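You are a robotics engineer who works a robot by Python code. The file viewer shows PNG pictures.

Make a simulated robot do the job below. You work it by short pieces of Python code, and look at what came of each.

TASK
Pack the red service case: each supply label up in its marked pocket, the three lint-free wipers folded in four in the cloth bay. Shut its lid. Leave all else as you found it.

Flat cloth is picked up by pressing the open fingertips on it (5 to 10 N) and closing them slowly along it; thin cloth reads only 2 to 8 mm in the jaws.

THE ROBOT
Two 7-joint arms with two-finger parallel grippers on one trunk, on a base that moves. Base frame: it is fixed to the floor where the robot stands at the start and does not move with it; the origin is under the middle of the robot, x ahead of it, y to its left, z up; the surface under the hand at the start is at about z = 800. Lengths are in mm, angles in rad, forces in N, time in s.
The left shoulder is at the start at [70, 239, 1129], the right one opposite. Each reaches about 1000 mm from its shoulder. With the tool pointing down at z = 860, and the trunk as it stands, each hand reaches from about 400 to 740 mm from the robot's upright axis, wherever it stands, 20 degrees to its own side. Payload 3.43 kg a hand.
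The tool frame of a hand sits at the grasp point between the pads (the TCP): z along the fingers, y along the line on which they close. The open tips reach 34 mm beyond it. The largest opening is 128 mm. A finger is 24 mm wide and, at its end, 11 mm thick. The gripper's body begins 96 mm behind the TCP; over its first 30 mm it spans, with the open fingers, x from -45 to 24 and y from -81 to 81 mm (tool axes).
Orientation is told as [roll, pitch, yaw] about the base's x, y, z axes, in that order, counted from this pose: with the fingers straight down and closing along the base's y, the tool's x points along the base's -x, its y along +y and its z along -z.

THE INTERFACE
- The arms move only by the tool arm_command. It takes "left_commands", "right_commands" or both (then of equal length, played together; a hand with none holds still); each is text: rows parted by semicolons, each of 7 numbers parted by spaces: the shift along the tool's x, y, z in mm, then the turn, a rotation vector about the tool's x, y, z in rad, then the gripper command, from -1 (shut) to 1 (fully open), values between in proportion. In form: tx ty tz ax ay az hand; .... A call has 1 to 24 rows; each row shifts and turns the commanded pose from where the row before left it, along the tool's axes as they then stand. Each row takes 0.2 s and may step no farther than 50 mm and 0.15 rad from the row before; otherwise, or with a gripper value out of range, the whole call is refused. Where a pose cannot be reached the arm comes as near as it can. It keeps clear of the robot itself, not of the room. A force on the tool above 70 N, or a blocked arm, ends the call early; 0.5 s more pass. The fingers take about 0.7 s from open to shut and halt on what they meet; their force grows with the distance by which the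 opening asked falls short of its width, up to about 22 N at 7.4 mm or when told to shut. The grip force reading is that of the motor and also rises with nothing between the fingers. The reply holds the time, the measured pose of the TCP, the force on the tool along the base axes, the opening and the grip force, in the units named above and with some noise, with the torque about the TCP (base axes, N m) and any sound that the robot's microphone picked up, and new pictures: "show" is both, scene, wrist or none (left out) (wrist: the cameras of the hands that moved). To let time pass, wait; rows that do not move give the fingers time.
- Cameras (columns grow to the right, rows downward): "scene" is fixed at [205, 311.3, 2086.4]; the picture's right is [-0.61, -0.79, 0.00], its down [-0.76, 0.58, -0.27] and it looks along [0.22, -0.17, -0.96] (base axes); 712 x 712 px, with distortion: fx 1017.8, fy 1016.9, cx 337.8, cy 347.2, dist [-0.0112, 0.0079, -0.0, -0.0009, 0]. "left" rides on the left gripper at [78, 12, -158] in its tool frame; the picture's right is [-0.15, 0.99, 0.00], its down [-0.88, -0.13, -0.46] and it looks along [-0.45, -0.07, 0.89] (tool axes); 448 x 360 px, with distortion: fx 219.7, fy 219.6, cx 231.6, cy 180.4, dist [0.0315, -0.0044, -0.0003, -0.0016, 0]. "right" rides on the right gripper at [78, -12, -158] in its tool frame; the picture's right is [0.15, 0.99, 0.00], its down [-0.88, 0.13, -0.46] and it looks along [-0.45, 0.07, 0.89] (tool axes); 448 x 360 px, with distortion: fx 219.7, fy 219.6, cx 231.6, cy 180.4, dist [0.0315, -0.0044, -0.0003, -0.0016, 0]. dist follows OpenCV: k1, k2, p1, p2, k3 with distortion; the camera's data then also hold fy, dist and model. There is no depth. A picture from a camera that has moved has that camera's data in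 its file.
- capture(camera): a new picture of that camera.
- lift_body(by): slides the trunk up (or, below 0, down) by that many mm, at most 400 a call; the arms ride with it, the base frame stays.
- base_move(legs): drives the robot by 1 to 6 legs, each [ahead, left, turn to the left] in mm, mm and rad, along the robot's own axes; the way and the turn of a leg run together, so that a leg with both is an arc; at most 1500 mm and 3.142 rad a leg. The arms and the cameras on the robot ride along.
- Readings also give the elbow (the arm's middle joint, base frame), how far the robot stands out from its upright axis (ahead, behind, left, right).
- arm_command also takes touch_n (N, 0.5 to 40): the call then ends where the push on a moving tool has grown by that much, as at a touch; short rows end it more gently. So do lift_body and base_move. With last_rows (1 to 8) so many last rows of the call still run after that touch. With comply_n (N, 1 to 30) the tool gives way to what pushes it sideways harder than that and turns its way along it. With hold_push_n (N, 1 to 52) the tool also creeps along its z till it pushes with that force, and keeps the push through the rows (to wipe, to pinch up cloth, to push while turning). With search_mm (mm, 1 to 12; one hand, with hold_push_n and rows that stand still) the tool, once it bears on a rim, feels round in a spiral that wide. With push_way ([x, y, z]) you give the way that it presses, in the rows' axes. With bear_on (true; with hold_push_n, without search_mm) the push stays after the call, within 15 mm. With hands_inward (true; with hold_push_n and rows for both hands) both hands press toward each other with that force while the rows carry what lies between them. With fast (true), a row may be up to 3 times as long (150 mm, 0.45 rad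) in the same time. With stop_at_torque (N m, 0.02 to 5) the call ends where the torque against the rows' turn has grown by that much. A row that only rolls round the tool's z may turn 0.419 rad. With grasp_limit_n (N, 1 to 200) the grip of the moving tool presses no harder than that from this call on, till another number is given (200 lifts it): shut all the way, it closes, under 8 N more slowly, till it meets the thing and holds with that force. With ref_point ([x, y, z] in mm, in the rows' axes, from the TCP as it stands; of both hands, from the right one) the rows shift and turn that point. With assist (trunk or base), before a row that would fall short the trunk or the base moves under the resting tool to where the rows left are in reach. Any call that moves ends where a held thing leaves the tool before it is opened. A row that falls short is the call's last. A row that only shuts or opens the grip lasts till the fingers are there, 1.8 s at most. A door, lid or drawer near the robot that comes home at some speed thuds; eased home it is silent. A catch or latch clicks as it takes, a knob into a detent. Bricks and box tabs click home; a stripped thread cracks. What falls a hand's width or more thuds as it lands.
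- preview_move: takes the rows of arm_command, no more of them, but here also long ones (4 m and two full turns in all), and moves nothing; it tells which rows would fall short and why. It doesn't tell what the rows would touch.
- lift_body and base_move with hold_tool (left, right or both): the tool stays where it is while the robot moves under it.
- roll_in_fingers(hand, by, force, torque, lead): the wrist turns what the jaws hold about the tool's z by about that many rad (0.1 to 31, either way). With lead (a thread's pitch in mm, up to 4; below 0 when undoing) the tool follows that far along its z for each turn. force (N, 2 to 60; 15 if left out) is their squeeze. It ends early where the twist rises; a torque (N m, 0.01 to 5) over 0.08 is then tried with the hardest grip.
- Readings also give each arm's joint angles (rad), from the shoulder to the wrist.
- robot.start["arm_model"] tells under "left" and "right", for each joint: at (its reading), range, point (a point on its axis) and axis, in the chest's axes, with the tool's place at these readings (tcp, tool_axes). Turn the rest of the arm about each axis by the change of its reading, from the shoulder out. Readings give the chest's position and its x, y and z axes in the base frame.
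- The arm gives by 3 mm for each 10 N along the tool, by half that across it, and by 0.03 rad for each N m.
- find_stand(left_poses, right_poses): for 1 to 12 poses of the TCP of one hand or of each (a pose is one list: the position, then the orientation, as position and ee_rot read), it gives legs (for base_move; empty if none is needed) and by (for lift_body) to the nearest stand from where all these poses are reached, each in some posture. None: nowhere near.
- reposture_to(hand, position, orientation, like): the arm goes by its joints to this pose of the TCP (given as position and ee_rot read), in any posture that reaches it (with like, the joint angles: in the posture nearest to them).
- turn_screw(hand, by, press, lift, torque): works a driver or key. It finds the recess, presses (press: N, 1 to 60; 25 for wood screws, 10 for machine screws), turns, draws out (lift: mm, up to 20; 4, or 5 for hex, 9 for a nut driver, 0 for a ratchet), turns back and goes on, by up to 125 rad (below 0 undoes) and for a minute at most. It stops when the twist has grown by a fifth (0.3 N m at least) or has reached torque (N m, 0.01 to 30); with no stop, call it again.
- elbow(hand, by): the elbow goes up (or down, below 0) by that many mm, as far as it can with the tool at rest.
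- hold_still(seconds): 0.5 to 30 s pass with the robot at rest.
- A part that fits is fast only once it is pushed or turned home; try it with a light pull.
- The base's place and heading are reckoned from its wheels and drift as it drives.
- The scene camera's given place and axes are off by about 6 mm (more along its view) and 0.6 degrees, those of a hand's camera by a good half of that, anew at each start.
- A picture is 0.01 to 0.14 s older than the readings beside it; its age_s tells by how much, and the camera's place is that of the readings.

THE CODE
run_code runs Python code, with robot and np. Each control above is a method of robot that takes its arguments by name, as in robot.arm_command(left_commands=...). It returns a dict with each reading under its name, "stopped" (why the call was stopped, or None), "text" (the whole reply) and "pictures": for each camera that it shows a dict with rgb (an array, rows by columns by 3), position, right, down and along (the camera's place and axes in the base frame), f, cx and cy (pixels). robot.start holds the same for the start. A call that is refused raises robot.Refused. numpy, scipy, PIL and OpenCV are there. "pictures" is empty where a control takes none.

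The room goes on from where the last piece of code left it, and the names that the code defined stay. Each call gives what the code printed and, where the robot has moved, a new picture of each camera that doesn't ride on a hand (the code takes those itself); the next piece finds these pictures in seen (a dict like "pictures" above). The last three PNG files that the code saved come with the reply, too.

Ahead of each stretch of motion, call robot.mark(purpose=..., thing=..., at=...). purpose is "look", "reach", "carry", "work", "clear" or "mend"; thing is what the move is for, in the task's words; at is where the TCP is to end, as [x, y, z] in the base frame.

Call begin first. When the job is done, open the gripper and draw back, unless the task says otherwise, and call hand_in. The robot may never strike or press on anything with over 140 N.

Request:
begin()

```text
The code runs in /workdir/runs/start0.
time_s: 0.0
left_position: [525.2, 414.7, 980.8]
left_ee_rot: [0.0, 0.002, 0.0]
left_ft_force: [0.0, 0.0, 0.0]
left_torque: [0.0, 0.0, 0.0]
left_finger_gap: 128.0
left_grip_force: 0.0
left_joint angles: [1.789, 1.178, -1.593, 1.943, 1.712, -1.703, 0.773]
left_elbow: [260.0, 623.0, 1170.0]
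right_position: [710.3, -129.5, 996.7]
right_ee_rot: [-0.004, 0.003, -0.002]
right_ft_force: [0.0, 0.0, 0.0]
right_torque: [0.0, 0.0, 0.0]
right_finger_gap: 128.0
right_grip_force: 0.1
right_joint angles: [1.627, 0.38, -1.363, 1.285, -1.587, 1.805, -2.232]
right_elbow: [479.0, -369.0, 1158.0]
trunk travel left (down, up): [-609.0, 331.0]
robot x, y, heading: [-4.7, 0.2, 0.001]
stands out: [770.0, 300.0, 700.0, 450.0]
chest position: [4.8, 1.4, 1128.2]
chest axes: [[1.0, 0.0001, -0.0043], [-0.0001, 1.0, -0.0012], [0.0043, 0.0012, 1.0]]
at 0 s; pictures: scene
```

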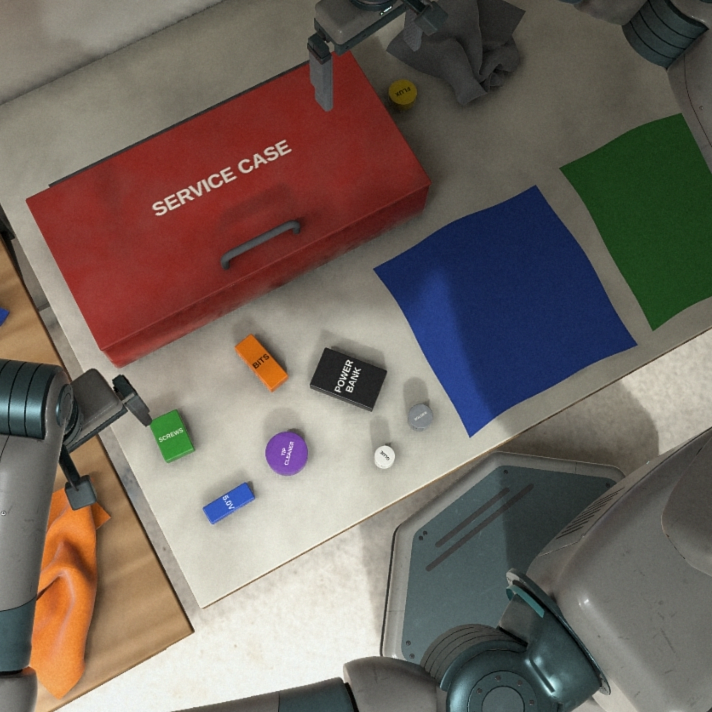

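```python
import numpy as np, cv2, json
from PIL import Image
print(robot.start.keys())
print(robot.start['arm_model'])
def save(p,name,scale=1,crop=None):
    im=Image.fromarray(p['rgb'] if isinstance(p,dict) else p)
    if crop: im=im.crop(crop)
    if scale!=1: im=im.resize((int(im.width*scale),int(im.height*scale)),Image.LANCZOS)
    im.save(name)
P={}
for c in ['scene','left','right']:
    r=robot.capture(camera=c)
    P[c]=r['pictures'][c]
    print({k:v for k,v in P[c].items() if k!='rgb'})
save(P['scene'],'s0.png',2)
save(P['left'],'l0.png',2)
save(P['right'],'r0.png',2)
```

```text
dict_keys(['stopped', 'text', 'time_s', 'left_position', 'left_ee_rot', 'left_ft_force', 'left_torque', 'left_finger_gap', 'left_grip_force', 'left_joint angles', 'left_elbow', 'right_position', 'right_ee_rot', 'right_ft_force', 'right_torque', 'right_finger_gap', 'right_grip_force', 'right_joint angles', 'right_elbow', 'trunk travel left (down, up)', 'robot x, y, heading', 'stands out', 'chest position', 'chest axes', 'pictures', 'arm_model'])
{'left': {'at': [1.78879, 1.17845, -1.59383, 1.94308, 1.71147, -1.70414, 0.77248], 'range': [[-1.15192, 2.96706], [-0.40143, 2.56563], [-2.56563, 2.56563], [0.03491, 2.51327], [-2.86234, 2.86234], [-2.00713, 2.00713], [-3.00197, 3.00197]], 'point': [[65.2, 161.9, 0.8], [65.2, 238.1, 0.9], [113.1, 356.8, 11.9], [254.5, 621.4, 43.4], [352.9, 570.3, 63.0], [515.1, 411.8, 94.4], [515.5, 411.9, 39.4]], 'axis': [[0.0, -1.0, -0.0012], [-0.2204, -0.0012, 0.9754], [-0.373, -0.9239, -0.0854], [0.1996, 0.01, -0.9798], [-0.7083, 0.6924, -0.1373], [-0.6984, -0.7157, -0.0064], [-0.0076, -0.0016, 1.0]], 'slides': [False, False, False, False, False, False, False], 'tcp': [516.8, 412.2, -141.6], 'tool_axes': [[-1.0, 0.0006, -0.0076], [0.0006, 1.0, 0.0016], [0.0076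, 0.0016, -1.0]]}, 'right': {'at': [1.62682, 0.37996, -1.36275, 1.28509, -1.5872, 1.80554, -2.2314], 'range': [[-1.15192, 2.96706], [-0.40143, 2.56563], [-2.56563, 2.56563], [0.03491, 2.51327], [-2.86234, 2.86234], [-2.00713, 2.00713], [-3.00197, 3.00197]], 'point': [[65.2, -164.7, 0.4], [65.2, -240.8, 0.3], [184.3, -288.5, 7.5], [473.7, -370.1, 31.6], [563.8, -307.4, 56.6], [700.4, -131.9, 110.5], [700.7, -131.9, 55.5]], 'axis': [[0.0, -1.0, -0.0012], [0.0603, 0.0012, -0.9982], [0.927, -0.3709, 0.0555], [-0.1354, -0.193, 0.9718], [0.5969, 0.767, 0.2355], [-0.7885, 0.615, -0.0046], [0.0055, -0.0005, -1.0]], 'slides': [False, False, False, False, False, False, False], 'tcp': [701.7, -132.0, -125.5], 'tool_axes': [[-1.0, 0.0017, -0.0055], [0.0017, 1.0, -0.0005], [0.0055, -0.0005, -1.0]]}}
{'position': array([ 205. ,  311.3, 2086.4]), 'right': array([-0.6075, -0.7943,  0.    ]), 'down': array([-0.7641,  0.5844, -0.2731]), 'along': array([ 0.2169, -0.1659, -0.962 ]), 'f': 1017.8, 'cx': 337.8, 'cy': 347.2, 'fy': 1016.9, 'dist': array([-0.0112,  0.0079, -0.    , -0.0009,  0.    ]), 'model': 'radial', 'age_s': 0.052}
{'position': array([ 448.2,  426.9, 1139.1]), 'right': array([ 0.1468,  0.9891, -0.0015]), 'down': array([ 0.8809, -0.13  ,  0.4551]), 'along': array([ 0.4499, -0.0681, -0.8905]), 'f': 219.7, 'cx': 231.6, 'cy': 180.4, 'fy': 219.6, 'dist': array([ 0.0315, -0.0044, -0.0003, -0.0016,  0.    ]), 'model': 'radial', 'age_s': 0.041}
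{'position': array([ 633.5, -140.9, 1155.2]), 'right': array([-0.1451,  0.9894, -0.0032]), 'down': array([0.8821, 0.1308, 0.4524]), 'along': array([ 0.448 ,  0.0628, -0.8918]), 'f': 219.7, 'cx': 231.6, 'cy': 180.4, 'fy': 219.6, 'dist': array([ 0.0315, -0.0044, -0.0003, -0.0016,  0.    ]), 'model': 'radial', 'age_s': 0.036}
at 0 s; pictures: s0.png, l0.png, r0.png
```

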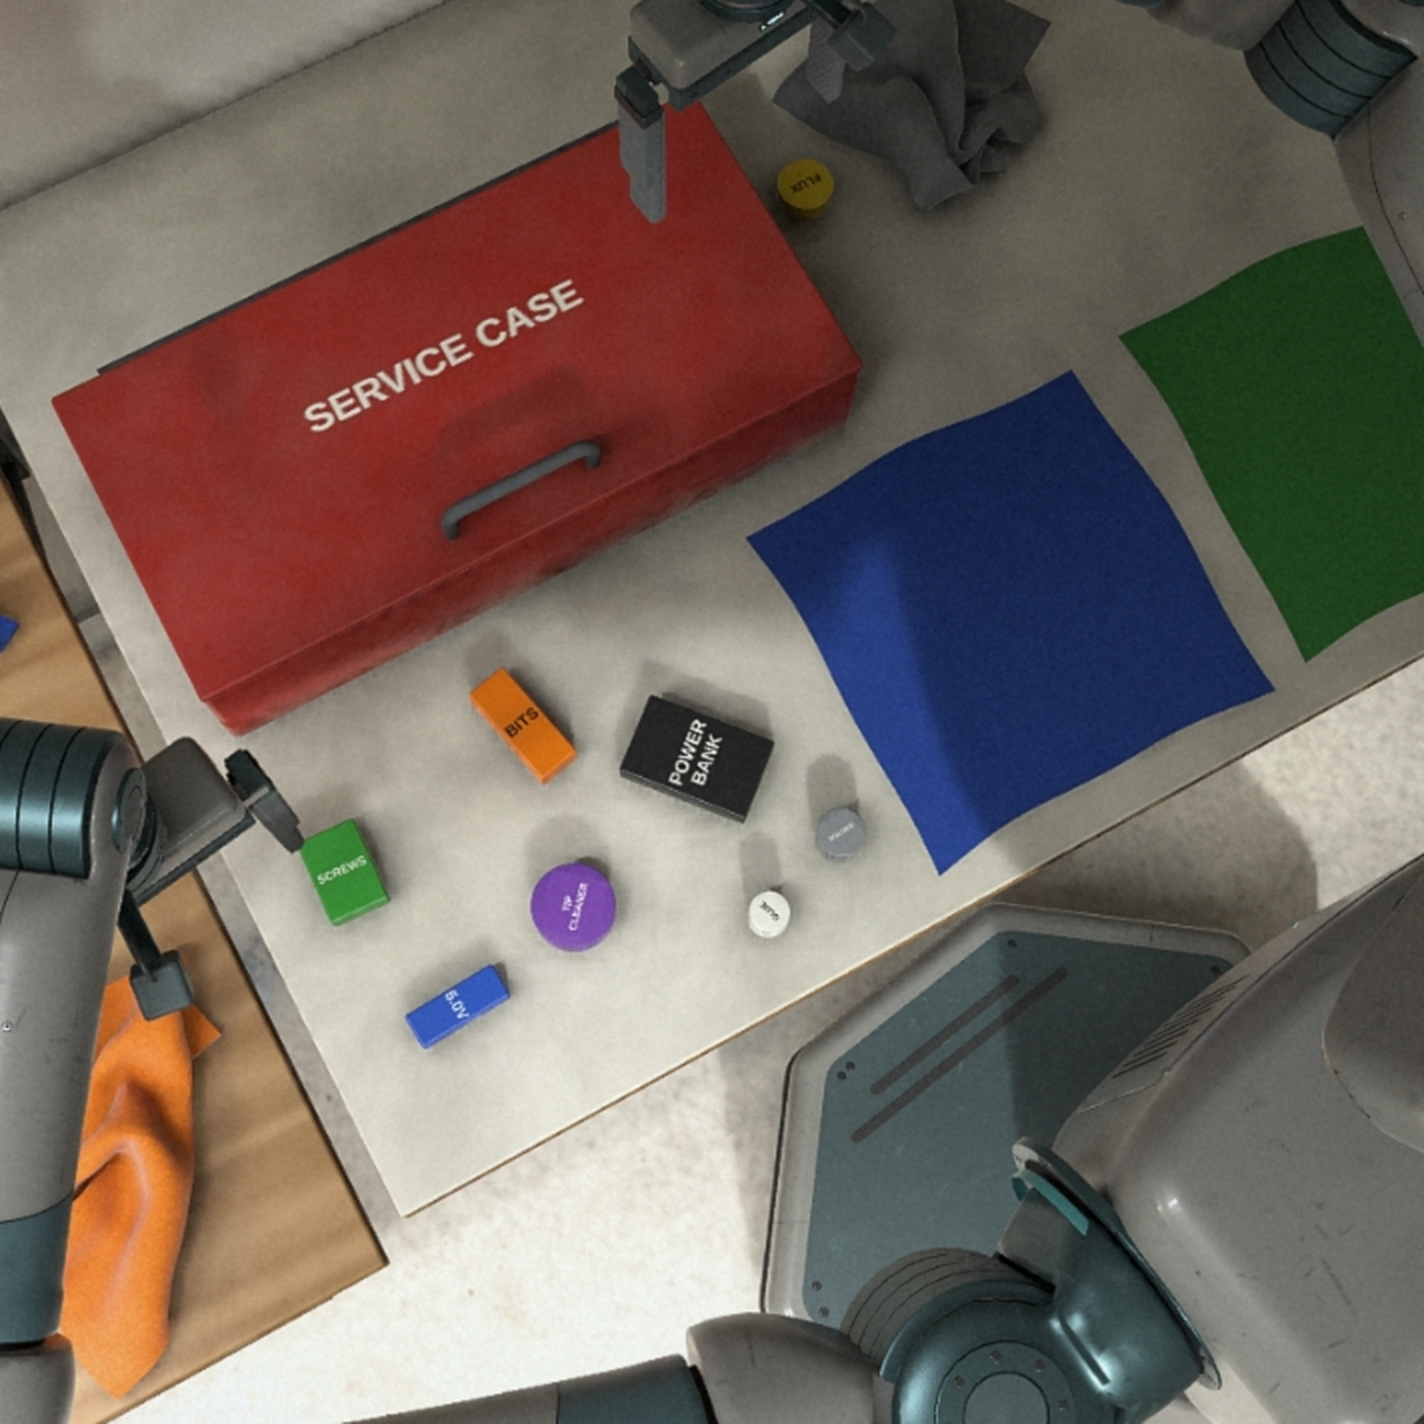

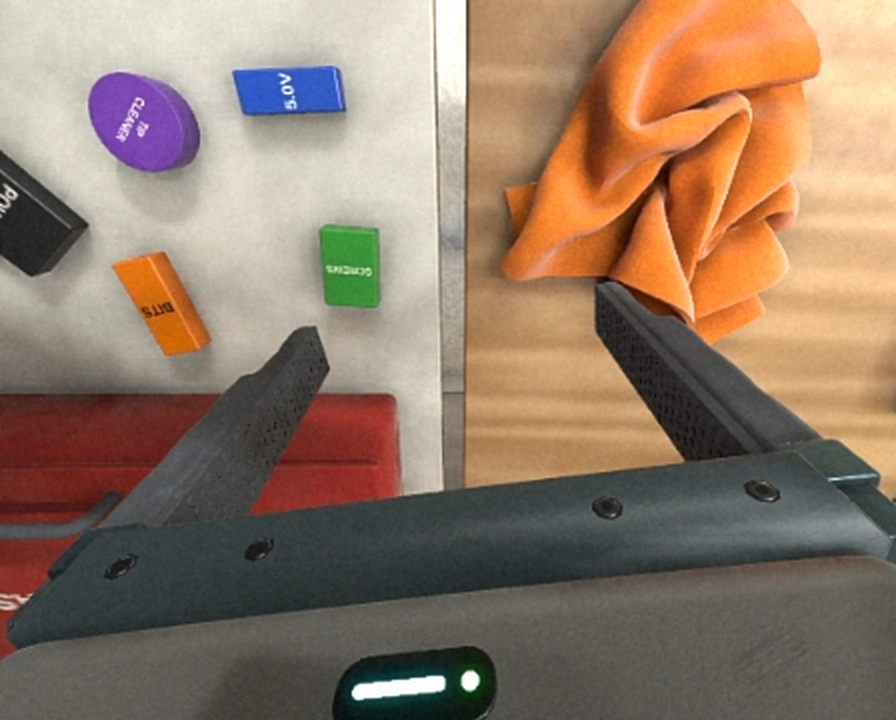

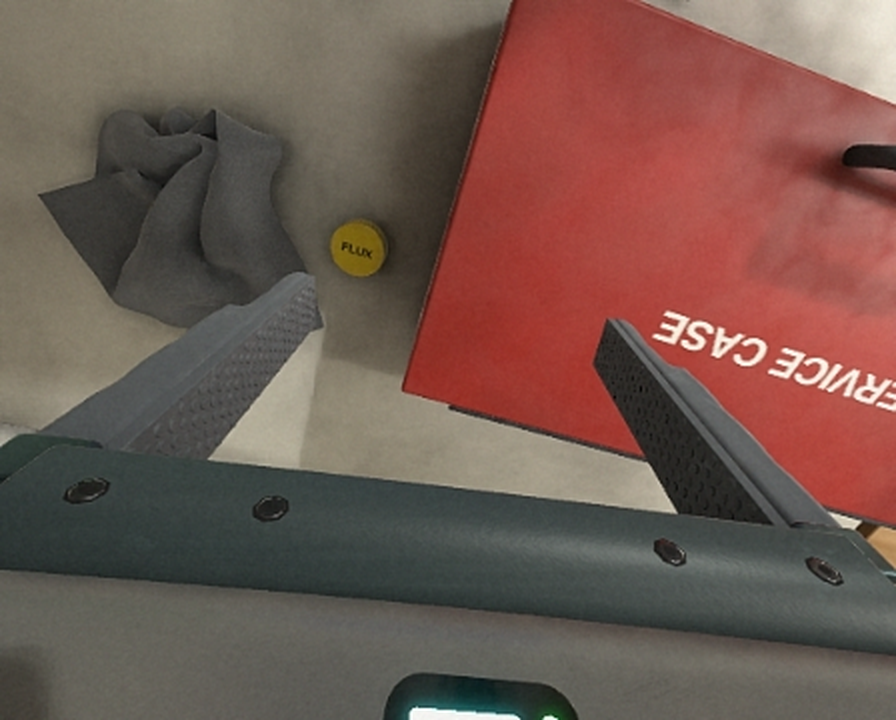

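```python
from scipy.spatial.transform import Rotation as Rot
def K(p): return np.array([[p['f'],0,p['cx']],[0,p.get('fy',p['f']),p['cy']],[0,0,1.]])
def Rc(p): return np.array([p['right'],p['down'],p['along']],float)
def ray(p,uv):
    n=cv2.undistortPoints(np.array([[uv]],float),K(p),np.array(p['dist'],float))[0,0]
    d=Rc(p).T@np.array([n[0],n[1],1.]); return np.array(p['position'],float),d/np.linalg.norm(d)
def onz(p,uv,z):
    o,d=ray(p,uv); return o+d*(z-o[2])/d[2]
def proj(p,X):
    X=np.atleast_2d(np.array(X,float)); c=(X-np.array(p['position']))@Rc(p).T
    uv,_=cv2.projectPoints(c,np.zeros(3),np.zeros(3),K(p),np.array(p['dist'],float))
    return uv[:,0]
def tri(obs):
    A=np.zeros((3,3));b=np.zeros(3);rs=[]
    for p,uv in obs:
        o,d=ray(p,uv);M=np.eye(3)-np.outer(d,d);A+=M;b+=M@o;rs.append((o,M))
    X=np.linalg.solve(A,b); return X.round(1),[round(np.linalg.norm(M@(X-o)),1) for o,M in rs]
def ortho(p,z,xr,yr,s=1.0,name=None,grid=50):
    xs=np.arange(xr[1],xr[0],-1/s); ys=np.arange(yr[1],yr[0],-1/s)
    Y,X=np.meshgrid(ys,xs)
    pts=np.stack([X.ravel(),Y.ravel(),np.full(X.size,z)],1)
    c=(pts-np.array(p['position']))@Rc(p).T
    x=c[:,0]/c[:,2];y=c[:,1]/c[:,2];r2=x*x+y*y
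    k1,k2,p1,p2,k3=p['dist'];f=1+k1*r2+k2*r2*r2
    xd=x*f+2*p1*x*y+p2*(r2+2*x*x);yd=y*f+p1*(r2+2*y*y)+2*p2*x*y
    u=xd*p['f']+p['cx'];v=yd*p['fy']+p['cy']
    bad=(c[:,2]<=0)|(r2>3);u[bad]=-10
    im=cv2.remap(p['rgb'],u.reshape(X.shape).astype('f4'),v.reshape(X.shape).astype('f4'),cv2.INTER_CUBIC)
    raw=im.copy()
    if grid:
        for gx in np.arange(np.ceil(xr[0]/grid)*grid,xr[1],grid):
            r=int(round((xr[1]-gx)*s)); cv2.putText(im,str(int(gx)),(0,r+4),0,.4,(255,255,0),1)
            for gy in np.arange(np.ceil(yr[0]/grid)*grid,yr[1],grid):
                cc=int(round((yr[1]-gy)*s)); cv2.drawMarker(im,(cc,r),(0,255,255),0,5,1)
        for gy in np.arange(np.ceil(yr[0]/grid)*grid,yr[1],grid):
            cc=int(round((yr[1]-gy)*s)); cv2.putText(im,str(int(gy)),(cc-14,10),0,.4,(255,255,0),1)
    if name: Image.fromarray(im).save(name)
    return raw
S,L,R=P['scene'],P['left'],P['right']
h=lambda u,v:(u/2-.25,v/2-.25)
print('screws',tri([(S,h(341,871)),(L,h(349,270))]))
print('5V',tri([(S,h(455,1005)),(L,h(288,92))]))
print('tip',tri([(S,h(573,907)),(L,h(133,121))]))
print('bits',tri([(S,h(521,721)),(L,h(155,309))]))
print('flux',tri([(S,h(805,185)),(R,h(357,250))]))
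print('case front right top',tri([(S,h(861,364)),(R,h(514,-3))]))
print('case back right top',tri([(S,h(697,101)),(R,h(403,389))]))
print('handle right',tri([(S,h(594,447)),(R,h(855,153))]))
ortho(S,800,(150,1100),(-650,750),1.0,'o0.png')
```

```text
screws (array([523.9, 331.2, 824.1]), [np.float64(2.2), np.float64(2.2)])
5V (array([412.3, 324.4, 827. ]), [np.float64(1.8), np.float64(1.8)])
tip (array([415.6, 230.3, 833.3]), [np.float64(2.1), np.float64(2.1)])
bits (array([532.1, 183.8, 828.4]), [np.float64(2.9), np.float64(2.9)])
flux (array([ 725.9, -207.7,  817.2]), [np.float64(5.9), np.float64(5.9)])
case front right top (array([ 575.6, -124.5,  892.6]), [np.float64(2.7), np.float64(2.7)])
case back right top (array([ 800.3, -161.6,  878.4]), [np.float64(1.0), np.float64(1.0)])
handle right (array([620.4,  50.5, 915.5]), [np.float64(6.6), np.float64(6.6)])
at 0 s; pictures: o0.png
```

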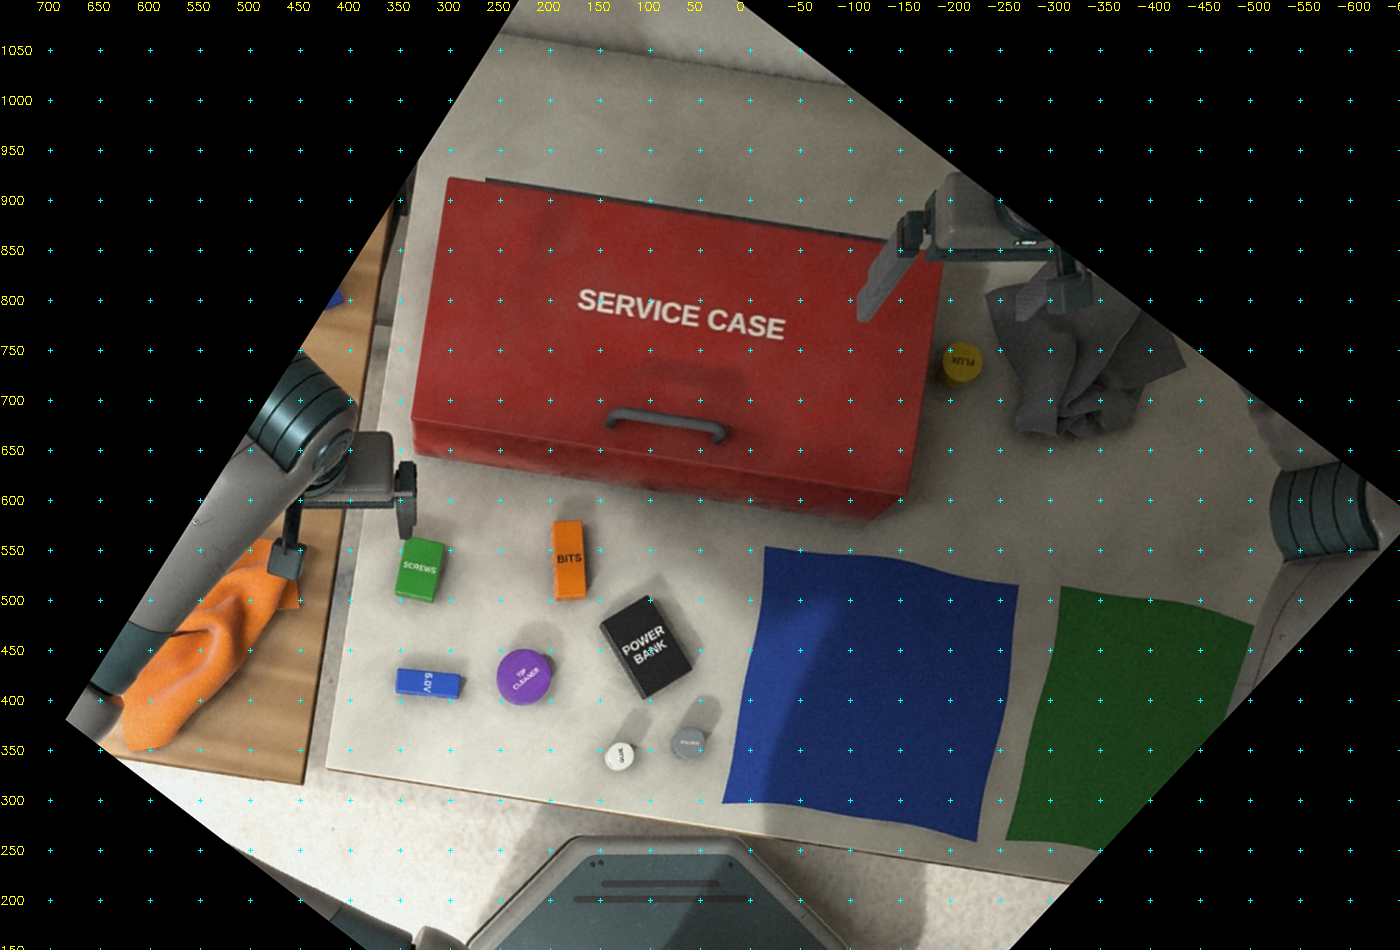

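```python
def avg(cam,n=6):
    ps=[robot.capture(camera=cam)['pictures'][cam] for _ in range(n)]
    p=dict(ps[-1]); p['rgb']=np.mean([q['rgb'].astype(float) for q in ps],0).round().astype('u1'); return p
S=avg('scene');L=avg('left');R=avg('right')
S0,L0,R0=S,L,R
save(S,'a.png',3,(0,30,460,390))
save(L,'b.png',5,(0,170,260,330))
save(S,'c.png',4,(130,310,470,550))
```

```text
at 0 s; pictures: a.png, b.png, c.png
```

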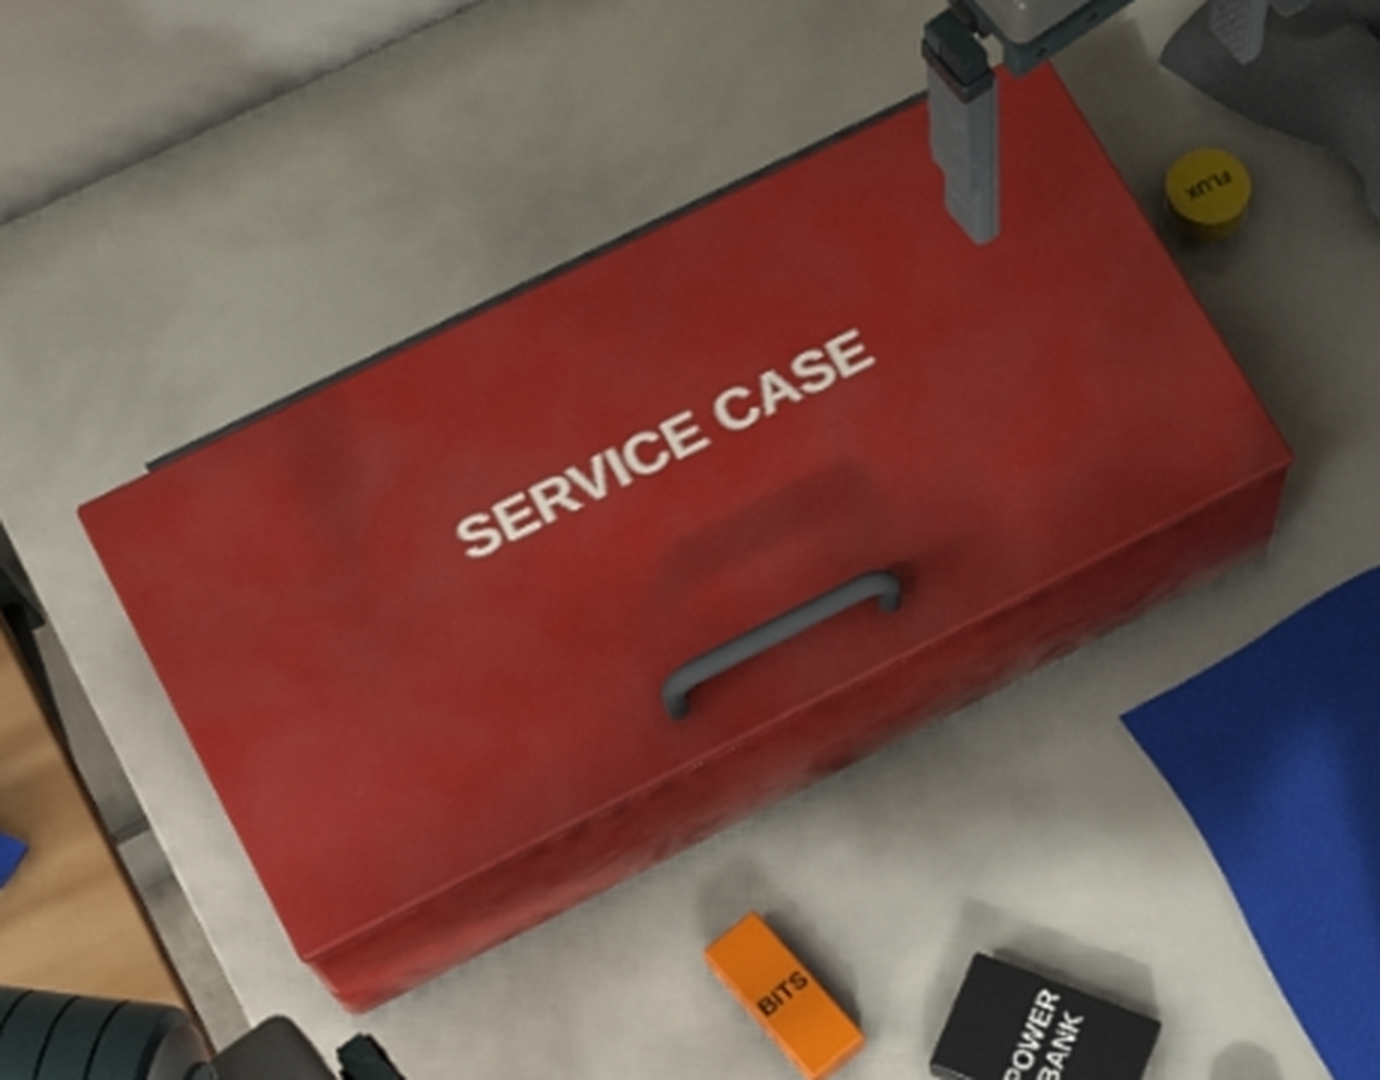

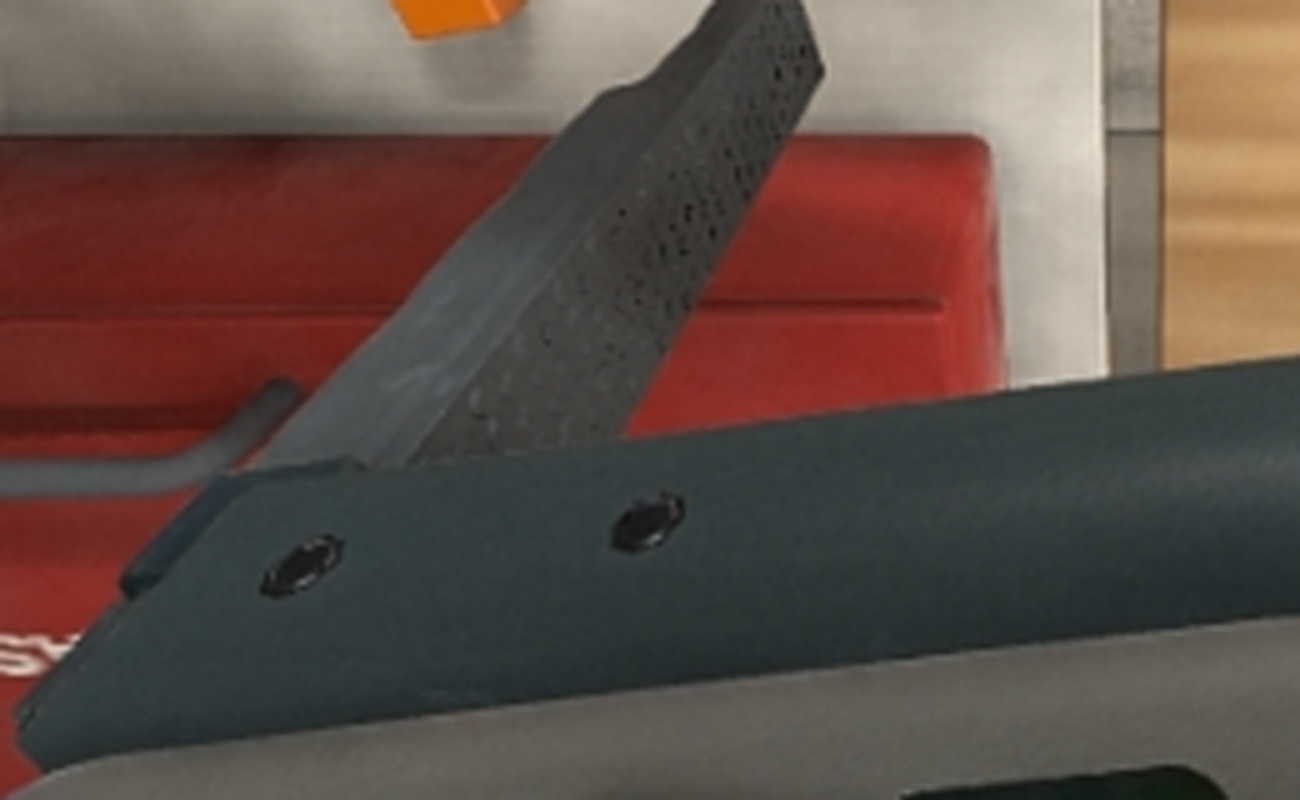

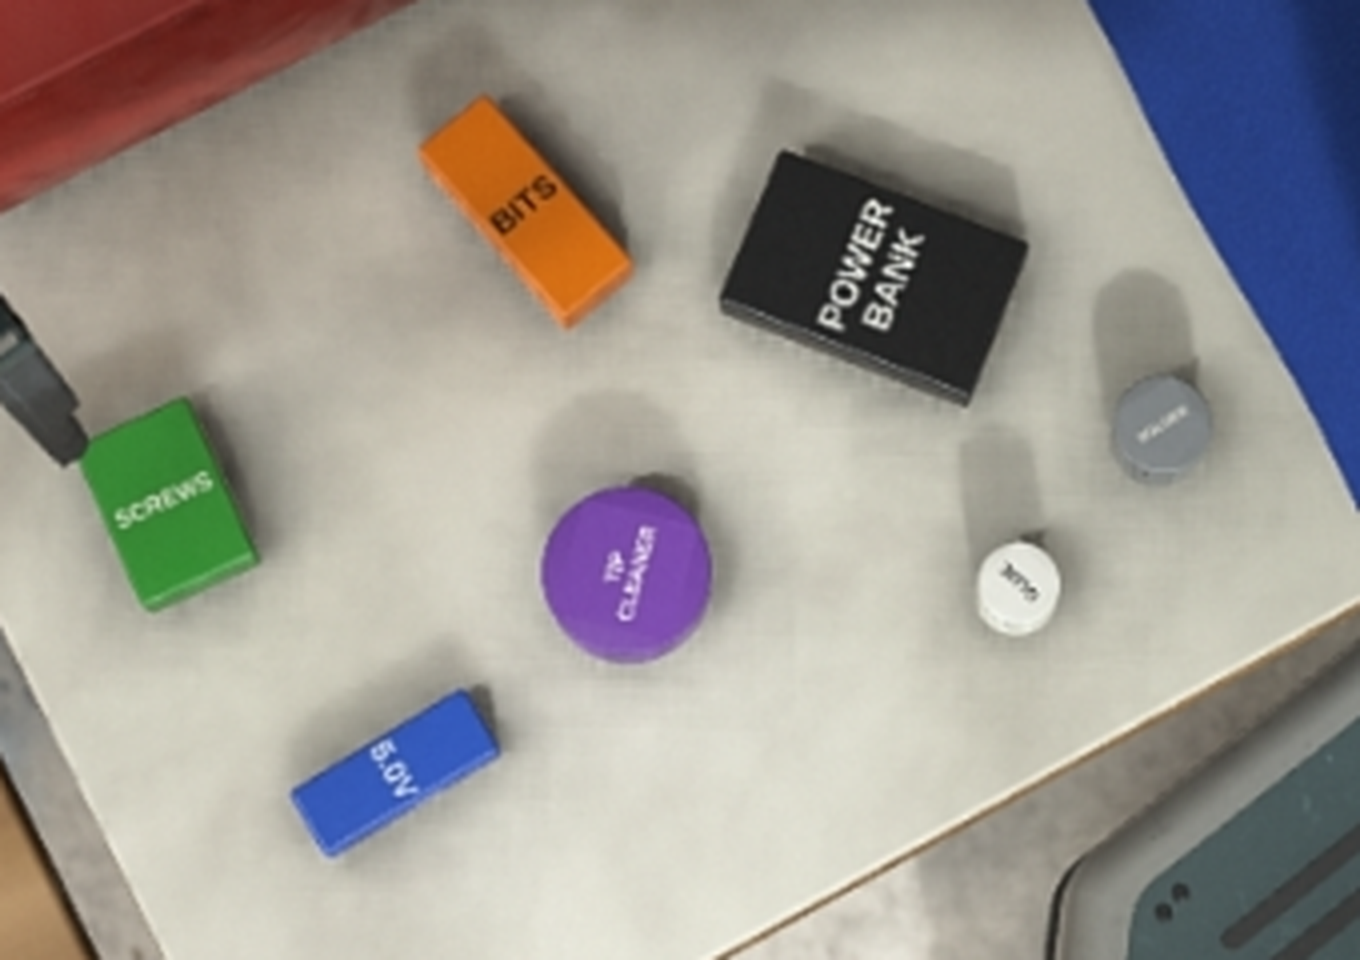

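```python
def px(u,v,s,o=(0,0)): return ((u+.5)/s-.5+o[0],(v+.5)/s-.5+o[1])
a=lambda u,v:px(u,v,3,(0,30)); b=lambda u,v:px(u,v,5,(0,170))
print('FL top',tri([(S,a(303,958)),(L,b(940,315))]))
print('FL bot',tri([(S,a(352,1013)),(L,b(987,138))]))
print('handle L base',tri([(S,a(678,708)),(L,b(283,395))]))
print('handle L top',tri([(S,a(680,688)),(L,b(185,475))]))
for z in (880,885):
    print(z,[onz(S,a(*q),z).round(0) for q in [(79,510),(303,958),(1294,457),(1046,62),(148,467),(678,708),(890,601)]])
print([onz(S,a(*q),915).round(0) for q in [(682,686),(880,581)]])
print([onz(L,b(*q),915).round(0) for q in [(150,478),(0,480)]])
print(onz(R,h(403,389),883),onz(R,h(514,0),883),onz(R,h(853,155),883),onz(R,h(890,157),915))
print('table',onz(L,b(987,138),800),onz(L,b(0,135),800),onz(S,a(352,1013),800))
AM=robot.start['arm_model']
def fk(hand,q,full=False):
    m=AM[hand];T=np.eye(4);pts=[]
    for i in range(7):
        ax=np.array(m['axis'][i]);p=np.array(m['point'][i])
        pts.append(T[:3,:3]@p+T[:3,3])
        Rm=Rot.from_rotvec(ax/np.linalg.norm(ax)*(q[i]-m['at'][i])).as_matrix()
        A=np.eye(4);A[:3,:3]=Rm;A[:3,3]=p-Rm@p;T=T@A
    pos=T[:3,:3]@np.array(m['tcp'])+T[:3,3];Rt=T[:3,:3]@np.array(m['tool_axes']).T
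    return (pos,Rt,pts) if full else (pos,Rt)
R0m=np.diag([-1.,1,-1])
def rpy2R(e): return Rot.from_euler('xyz',e).as_matrix()@R0m
def R2rpy(Rm): return Rot.from_matrix(Rm@R0m.T).as_euler('xyz')
print(fk('left',robot.start['left_joint angles'],True))
print(robot.preview_move(left_commands='0 0 50 0 0 0 1'))
```

```text
FL top (array([646. , 335.3, 894.7]), [np.float64(1.4), np.float64(1.4)])
FL bot (array([648.5, 334.1, 795.4]), [np.float64(1.9), np.float64(1.9)])
handle L base (array([637.2, 153.5, 905.5]), [np.float64(1.3), np.float64(1.3)])
handle L top (array([633.5, 152.1, 935.4]), [np.float64(0.5), np.float64(0.5)])
880 [array([877., 302., 880.]), array([653., 337., 880.]), array([ 580., -127.,  880.]), array([ 798., -160.,  880.]), array([876., 267., 880.]), array([648., 151., 880.]), array([632.,  51., 880.])]
885 [array([874., 302., 885.]), array([651., 336., 885.]), array([ 579., -126.,  885.]), array([ 796., -158.,  885.]), array([873., 267., 885.]), array([646., 151., 885.]), array([631.,  52., 885.])]
[array([642., 148., 915.]), array([630.,  56., 915.])]
[array([651., 115., 915.]), array([645.,  76., 915.])]
[ 798.67509745 -161.54634021  883.        ] [ 572.80971348 -125.87216302  883.        ] [613.17688083  71.6639061  883.        ] [614.10746361  64.48986484 915.        ]
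table [644.06102076 334.3315157  800.        ] [592.00101293  -4.14499239 800.        ] [648.53499281 335.19987602 800.        ]
(array([ 517.1500514 ,  411.68046267, -141.1914484 ]), array([[-9.99988149e-01,  5.90773436e-04,  9.02609556e-03],
       [ 5.80396069e-04,  1.00000127e+00,  1.97561698e-04],
       [-9.02692957e-03,  1.98336427e-04, -9.99989405e-01]]), [array([ 65.2, 161.9,   0.8]), array([ 65.1999982, 238.1      ,   0.9      ]), array([113.14981711, 356.77785998,  11.92181548]), array([254.65398896, 621.31234151,  43.50420667]), array([353.0127164 , 570.17431848,  63.21190402]), array([515.11348666, 411.61142961,  94.80621608]), array([515.5919281 , 411.63430468,  39.80675635])])
{'stopped': None, 'text': 'every row is in reach', 'every row is in reach': '', 'pictures': {}}
at 0 s; pictures: scene
```

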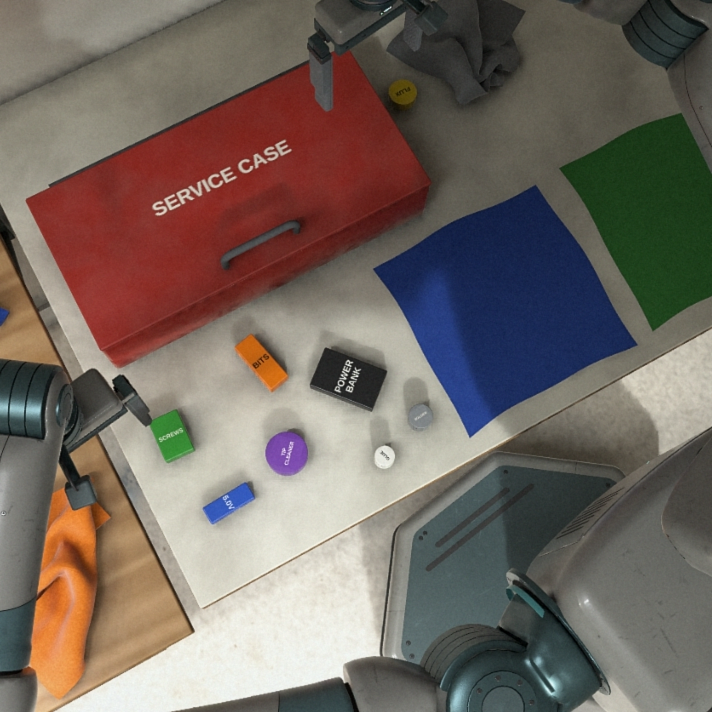

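```python
from scipy.optimize import least_squares
st=dict(robot.start)
def chest(st): return np.array(st['chest position']),np.array(st['chest axes']).T
def ik(hand,pos,Rt,q0,ch=None,w=0.5,marg=0.05):
    cp,cR=ch if ch is not None else chest(st)
    p=cR.T@(np.array(pos)-cp);Rr=cR.T@Rt
    rg=np.array(AM[hand]['range']);lo=rg[:,0]+marg;hi=rg[:,1]-marg
    q0=np.clip(q0,lo+1e-4,hi-1e-4)
    def f(q):
        pp,RR=fk(hand,q)
        return np.r_[pp-p,200*Rot.from_matrix(RR@Rr.T).as_rotvec(),w*(q-q0)]
    s=least_squares(f,q0,bounds=(lo,hi),max_nfev=60)
    return s.x,np.linalg.norm(s.fun[:6])
ang=np.radians(-8.8)
U=np.array([np.cos(ang),np.sin(ang),0]);V=np.array([-np.sin(ang),np.cos(ang),0]);Z=np.array([0,0,1.])
def toolR(z,y):
    z=np.array(z,float);z/=np.linalg.norm(z);y=np.array(y,float);y=y-z*(y@z);y/=np.linalg.norm(y)
    return np.array([np.cross(y,z),y,z]).T
def down(yaw): return rpy2R([0,0,yaw])
HB=np.array([627,105,932.]);HG=HB+U*205+np.array([0,0,-37])
def barpos(th): return HG+Rot.from_rotvec(V*th).apply(HB-HG)
def lidpose(th,pitch,sg=1,d=20):
    z=U*np.cos(pitch)-Z*np.sin(pitch); y=sg*(U*np.sin(pitch)+Z*np.cos(pitch))
    return barpos(th)-z*d,toolR(z,y)
for hand in ['left','right']:
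  for sg in (1,-1):
    poses=[]
    for th,pi_ in [(0,60),(30,60),(60,60),(90,68),(100,76)]:
        p,Rt=lidpose(np.radians(th),np.radians(pi_),sg); poses.append(list(p.round(1))+list(R2rpy(Rt).round(4)))
    poses=[[float(x) for x in q] for q in poses]
    print(hand,sg,robot.find_stand(**{hand+'_poses':poses})['text'])
print([barpos(np.radians(t)).round() for t in (0,30,60,90,100,110)])
for x,y in [(335,130),(350,60),(410,324),(700,200),(780,200),(820,250),(780,50)]:
    print(x,y,robot.find_stand(left_poses=[[x,y,850,0,0,0]])['text'])
```

```text
left 1 legs: [[150.0, -75.0, 0.0]]
by: 200.0
left -1 legs: [[150.0, -75.0, 0.0]]
by: 200.0
right 1 legs: [[225.0, 75.0, 0.0]]
by: 100.0
right -1 legs: [[225.0, 75.0, 0.0]]
by: 100.0
[array([627., 105., 932.]), array([ 672.,   98., 1030.]), array([ 760.,   84., 1091.]), array([ 866.,   68., 1100.]), array([ 901.,   63., 1090.]), array([ 933.,   58., 1075.])]
335 130 legs: []
by: 100.0
350 60 legs: []
by: 0.0
410 324 legs: []
by: 0.0
700 200 legs: [[75.0, 0.0, 0.0]]
by: 0.0
780 200 legs: [[150.0, 0.0, 0.0]]
by: 0.0
820 250 legs: [[150.0, 0.0, 0.0]]
by: 0.0
780 50 legs: [[150.0, 0.0, 0.0]]
by: 0.0
at 0 s; pictures: scene
```

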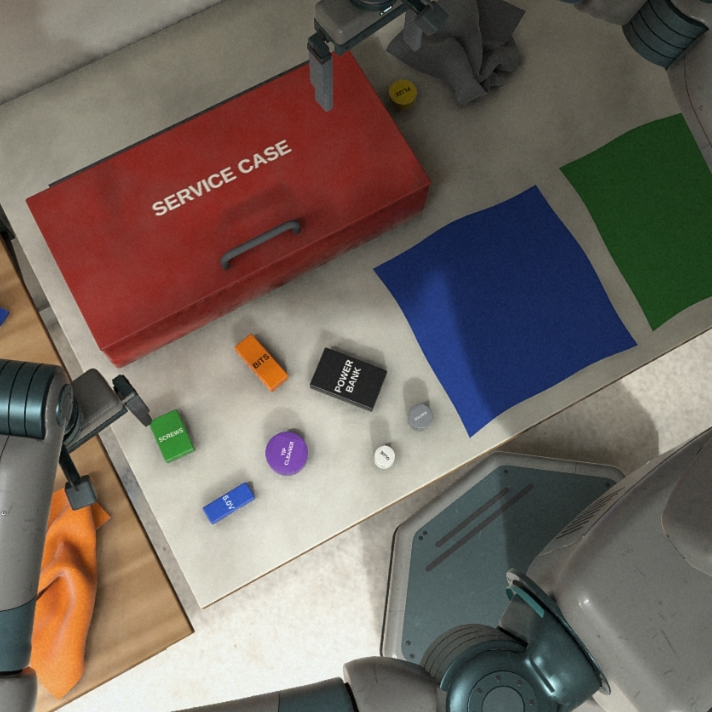

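```python
save(S,'a.png',3,(340,380,712,712))
def pose(hand): return np.array(st[hand+'_position'],float),rpy2R(st[hand+'_ee_rot'])
def rel(p0,R0_,p1,R1_):
    return np.r_[R0_.T@(p1-p0),Rot.from_matrix(R0_.T@R1_).as_rotvec()]
def fmt(rows): return '; '.join(' '.join('%.4f'%x for x in r) for r in rows)
def prev(hand,poses,start=None):
    p0,R0_=start or pose(hand);rows=[]
    for p,Rt in poses:
        p=np.array(p,float);rows.append(np.r_[rel(p0,R0_,p,Rt),1]);p0,R0_=p,Rt
    return robot.preview_move(**{hand+'_commands':fmt(rows)})['text']
for x,y in [(335,130),(280,130),(240,130),(200,130),(700,200),(750,200),(780,200),(820,250),(780,50)]:
    q,e=ik('left',[x,y,850],down(0),st['left_joint angles'])
    print(x,y,round(e,1),q.round(2),prev('left',[([x,y,850],down(0))]))
```

```text
335 130 24.4 [ 1.83  0.49 -2.04  2.46  1.55 -1.18  1.9 ] left hand would fall short: row 1 (row 1: joint 4 at its end (1 is at the shoulder); short by 81.0 mm and 0.0 rad; the last pose is in reach with the trunk moved by 100.0 mm; with assist the robot looks for a place from which the rows are in reach)
280 130 56.3 [ 2.05  0.24 -2.3   2.46  1.7  -0.85  1.91] left hand would fall short: row 1 (row 1: joint 4 at its end (1 is at the shoulder); short by 163.0 mm and 0.0 rad; the last pose is in reach with the trunk moved by 200.0 mm; with assist the robot looks for a place from which the rows are in reach)
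240 130 78.4 [ 2.25 -0.09 -2.52  2.46  1.96 -0.47  1.76] left hand would fall short: row 1 (row 1: joint 4 at its end (1 is at the shoulder); short by 208.0 mm and 0.0 rad; the last pose is in reach with the trunk moved by 200.0 mm; with assist the robot looks for a place from which the rows are in reach)
200 130 98.9 [ 2.31 -0.3  -2.52  2.46  2.23 -0.36  1.62] left hand would fall short: row 1 (row 1: joint 4 at its end (1 is at the shoulder); short by 246.0 mm and 0.0 rad; the last pose is in reach with the trunk moved by 250.0 mm; with assist the robot looks for a place from which the rows are in reach)
700 200 0.0 [ 1.55  0.54 -1.65  1.39  1.57 -1.48  0.85] every row is in reach
750 200 0.0 [ 1.55  0.43 -1.65  1.13  1.59 -1.48  0.7 ] every row is in reach
780 200 0.0 [ 1.54  0.36 -1.65  0.94  1.6  -1.48  0.59] every row is in reach
820 250 0.0 [ 1.53  0.27 -1.65  0.59  1.62 -1.49  0.32] every row is in reach
780 50 0.0 [ 1.54  0.07 -1.65  0.75  1.61 -1.49  0.68] every row is in reach
at 0 s; pictures: scene, a.png
```

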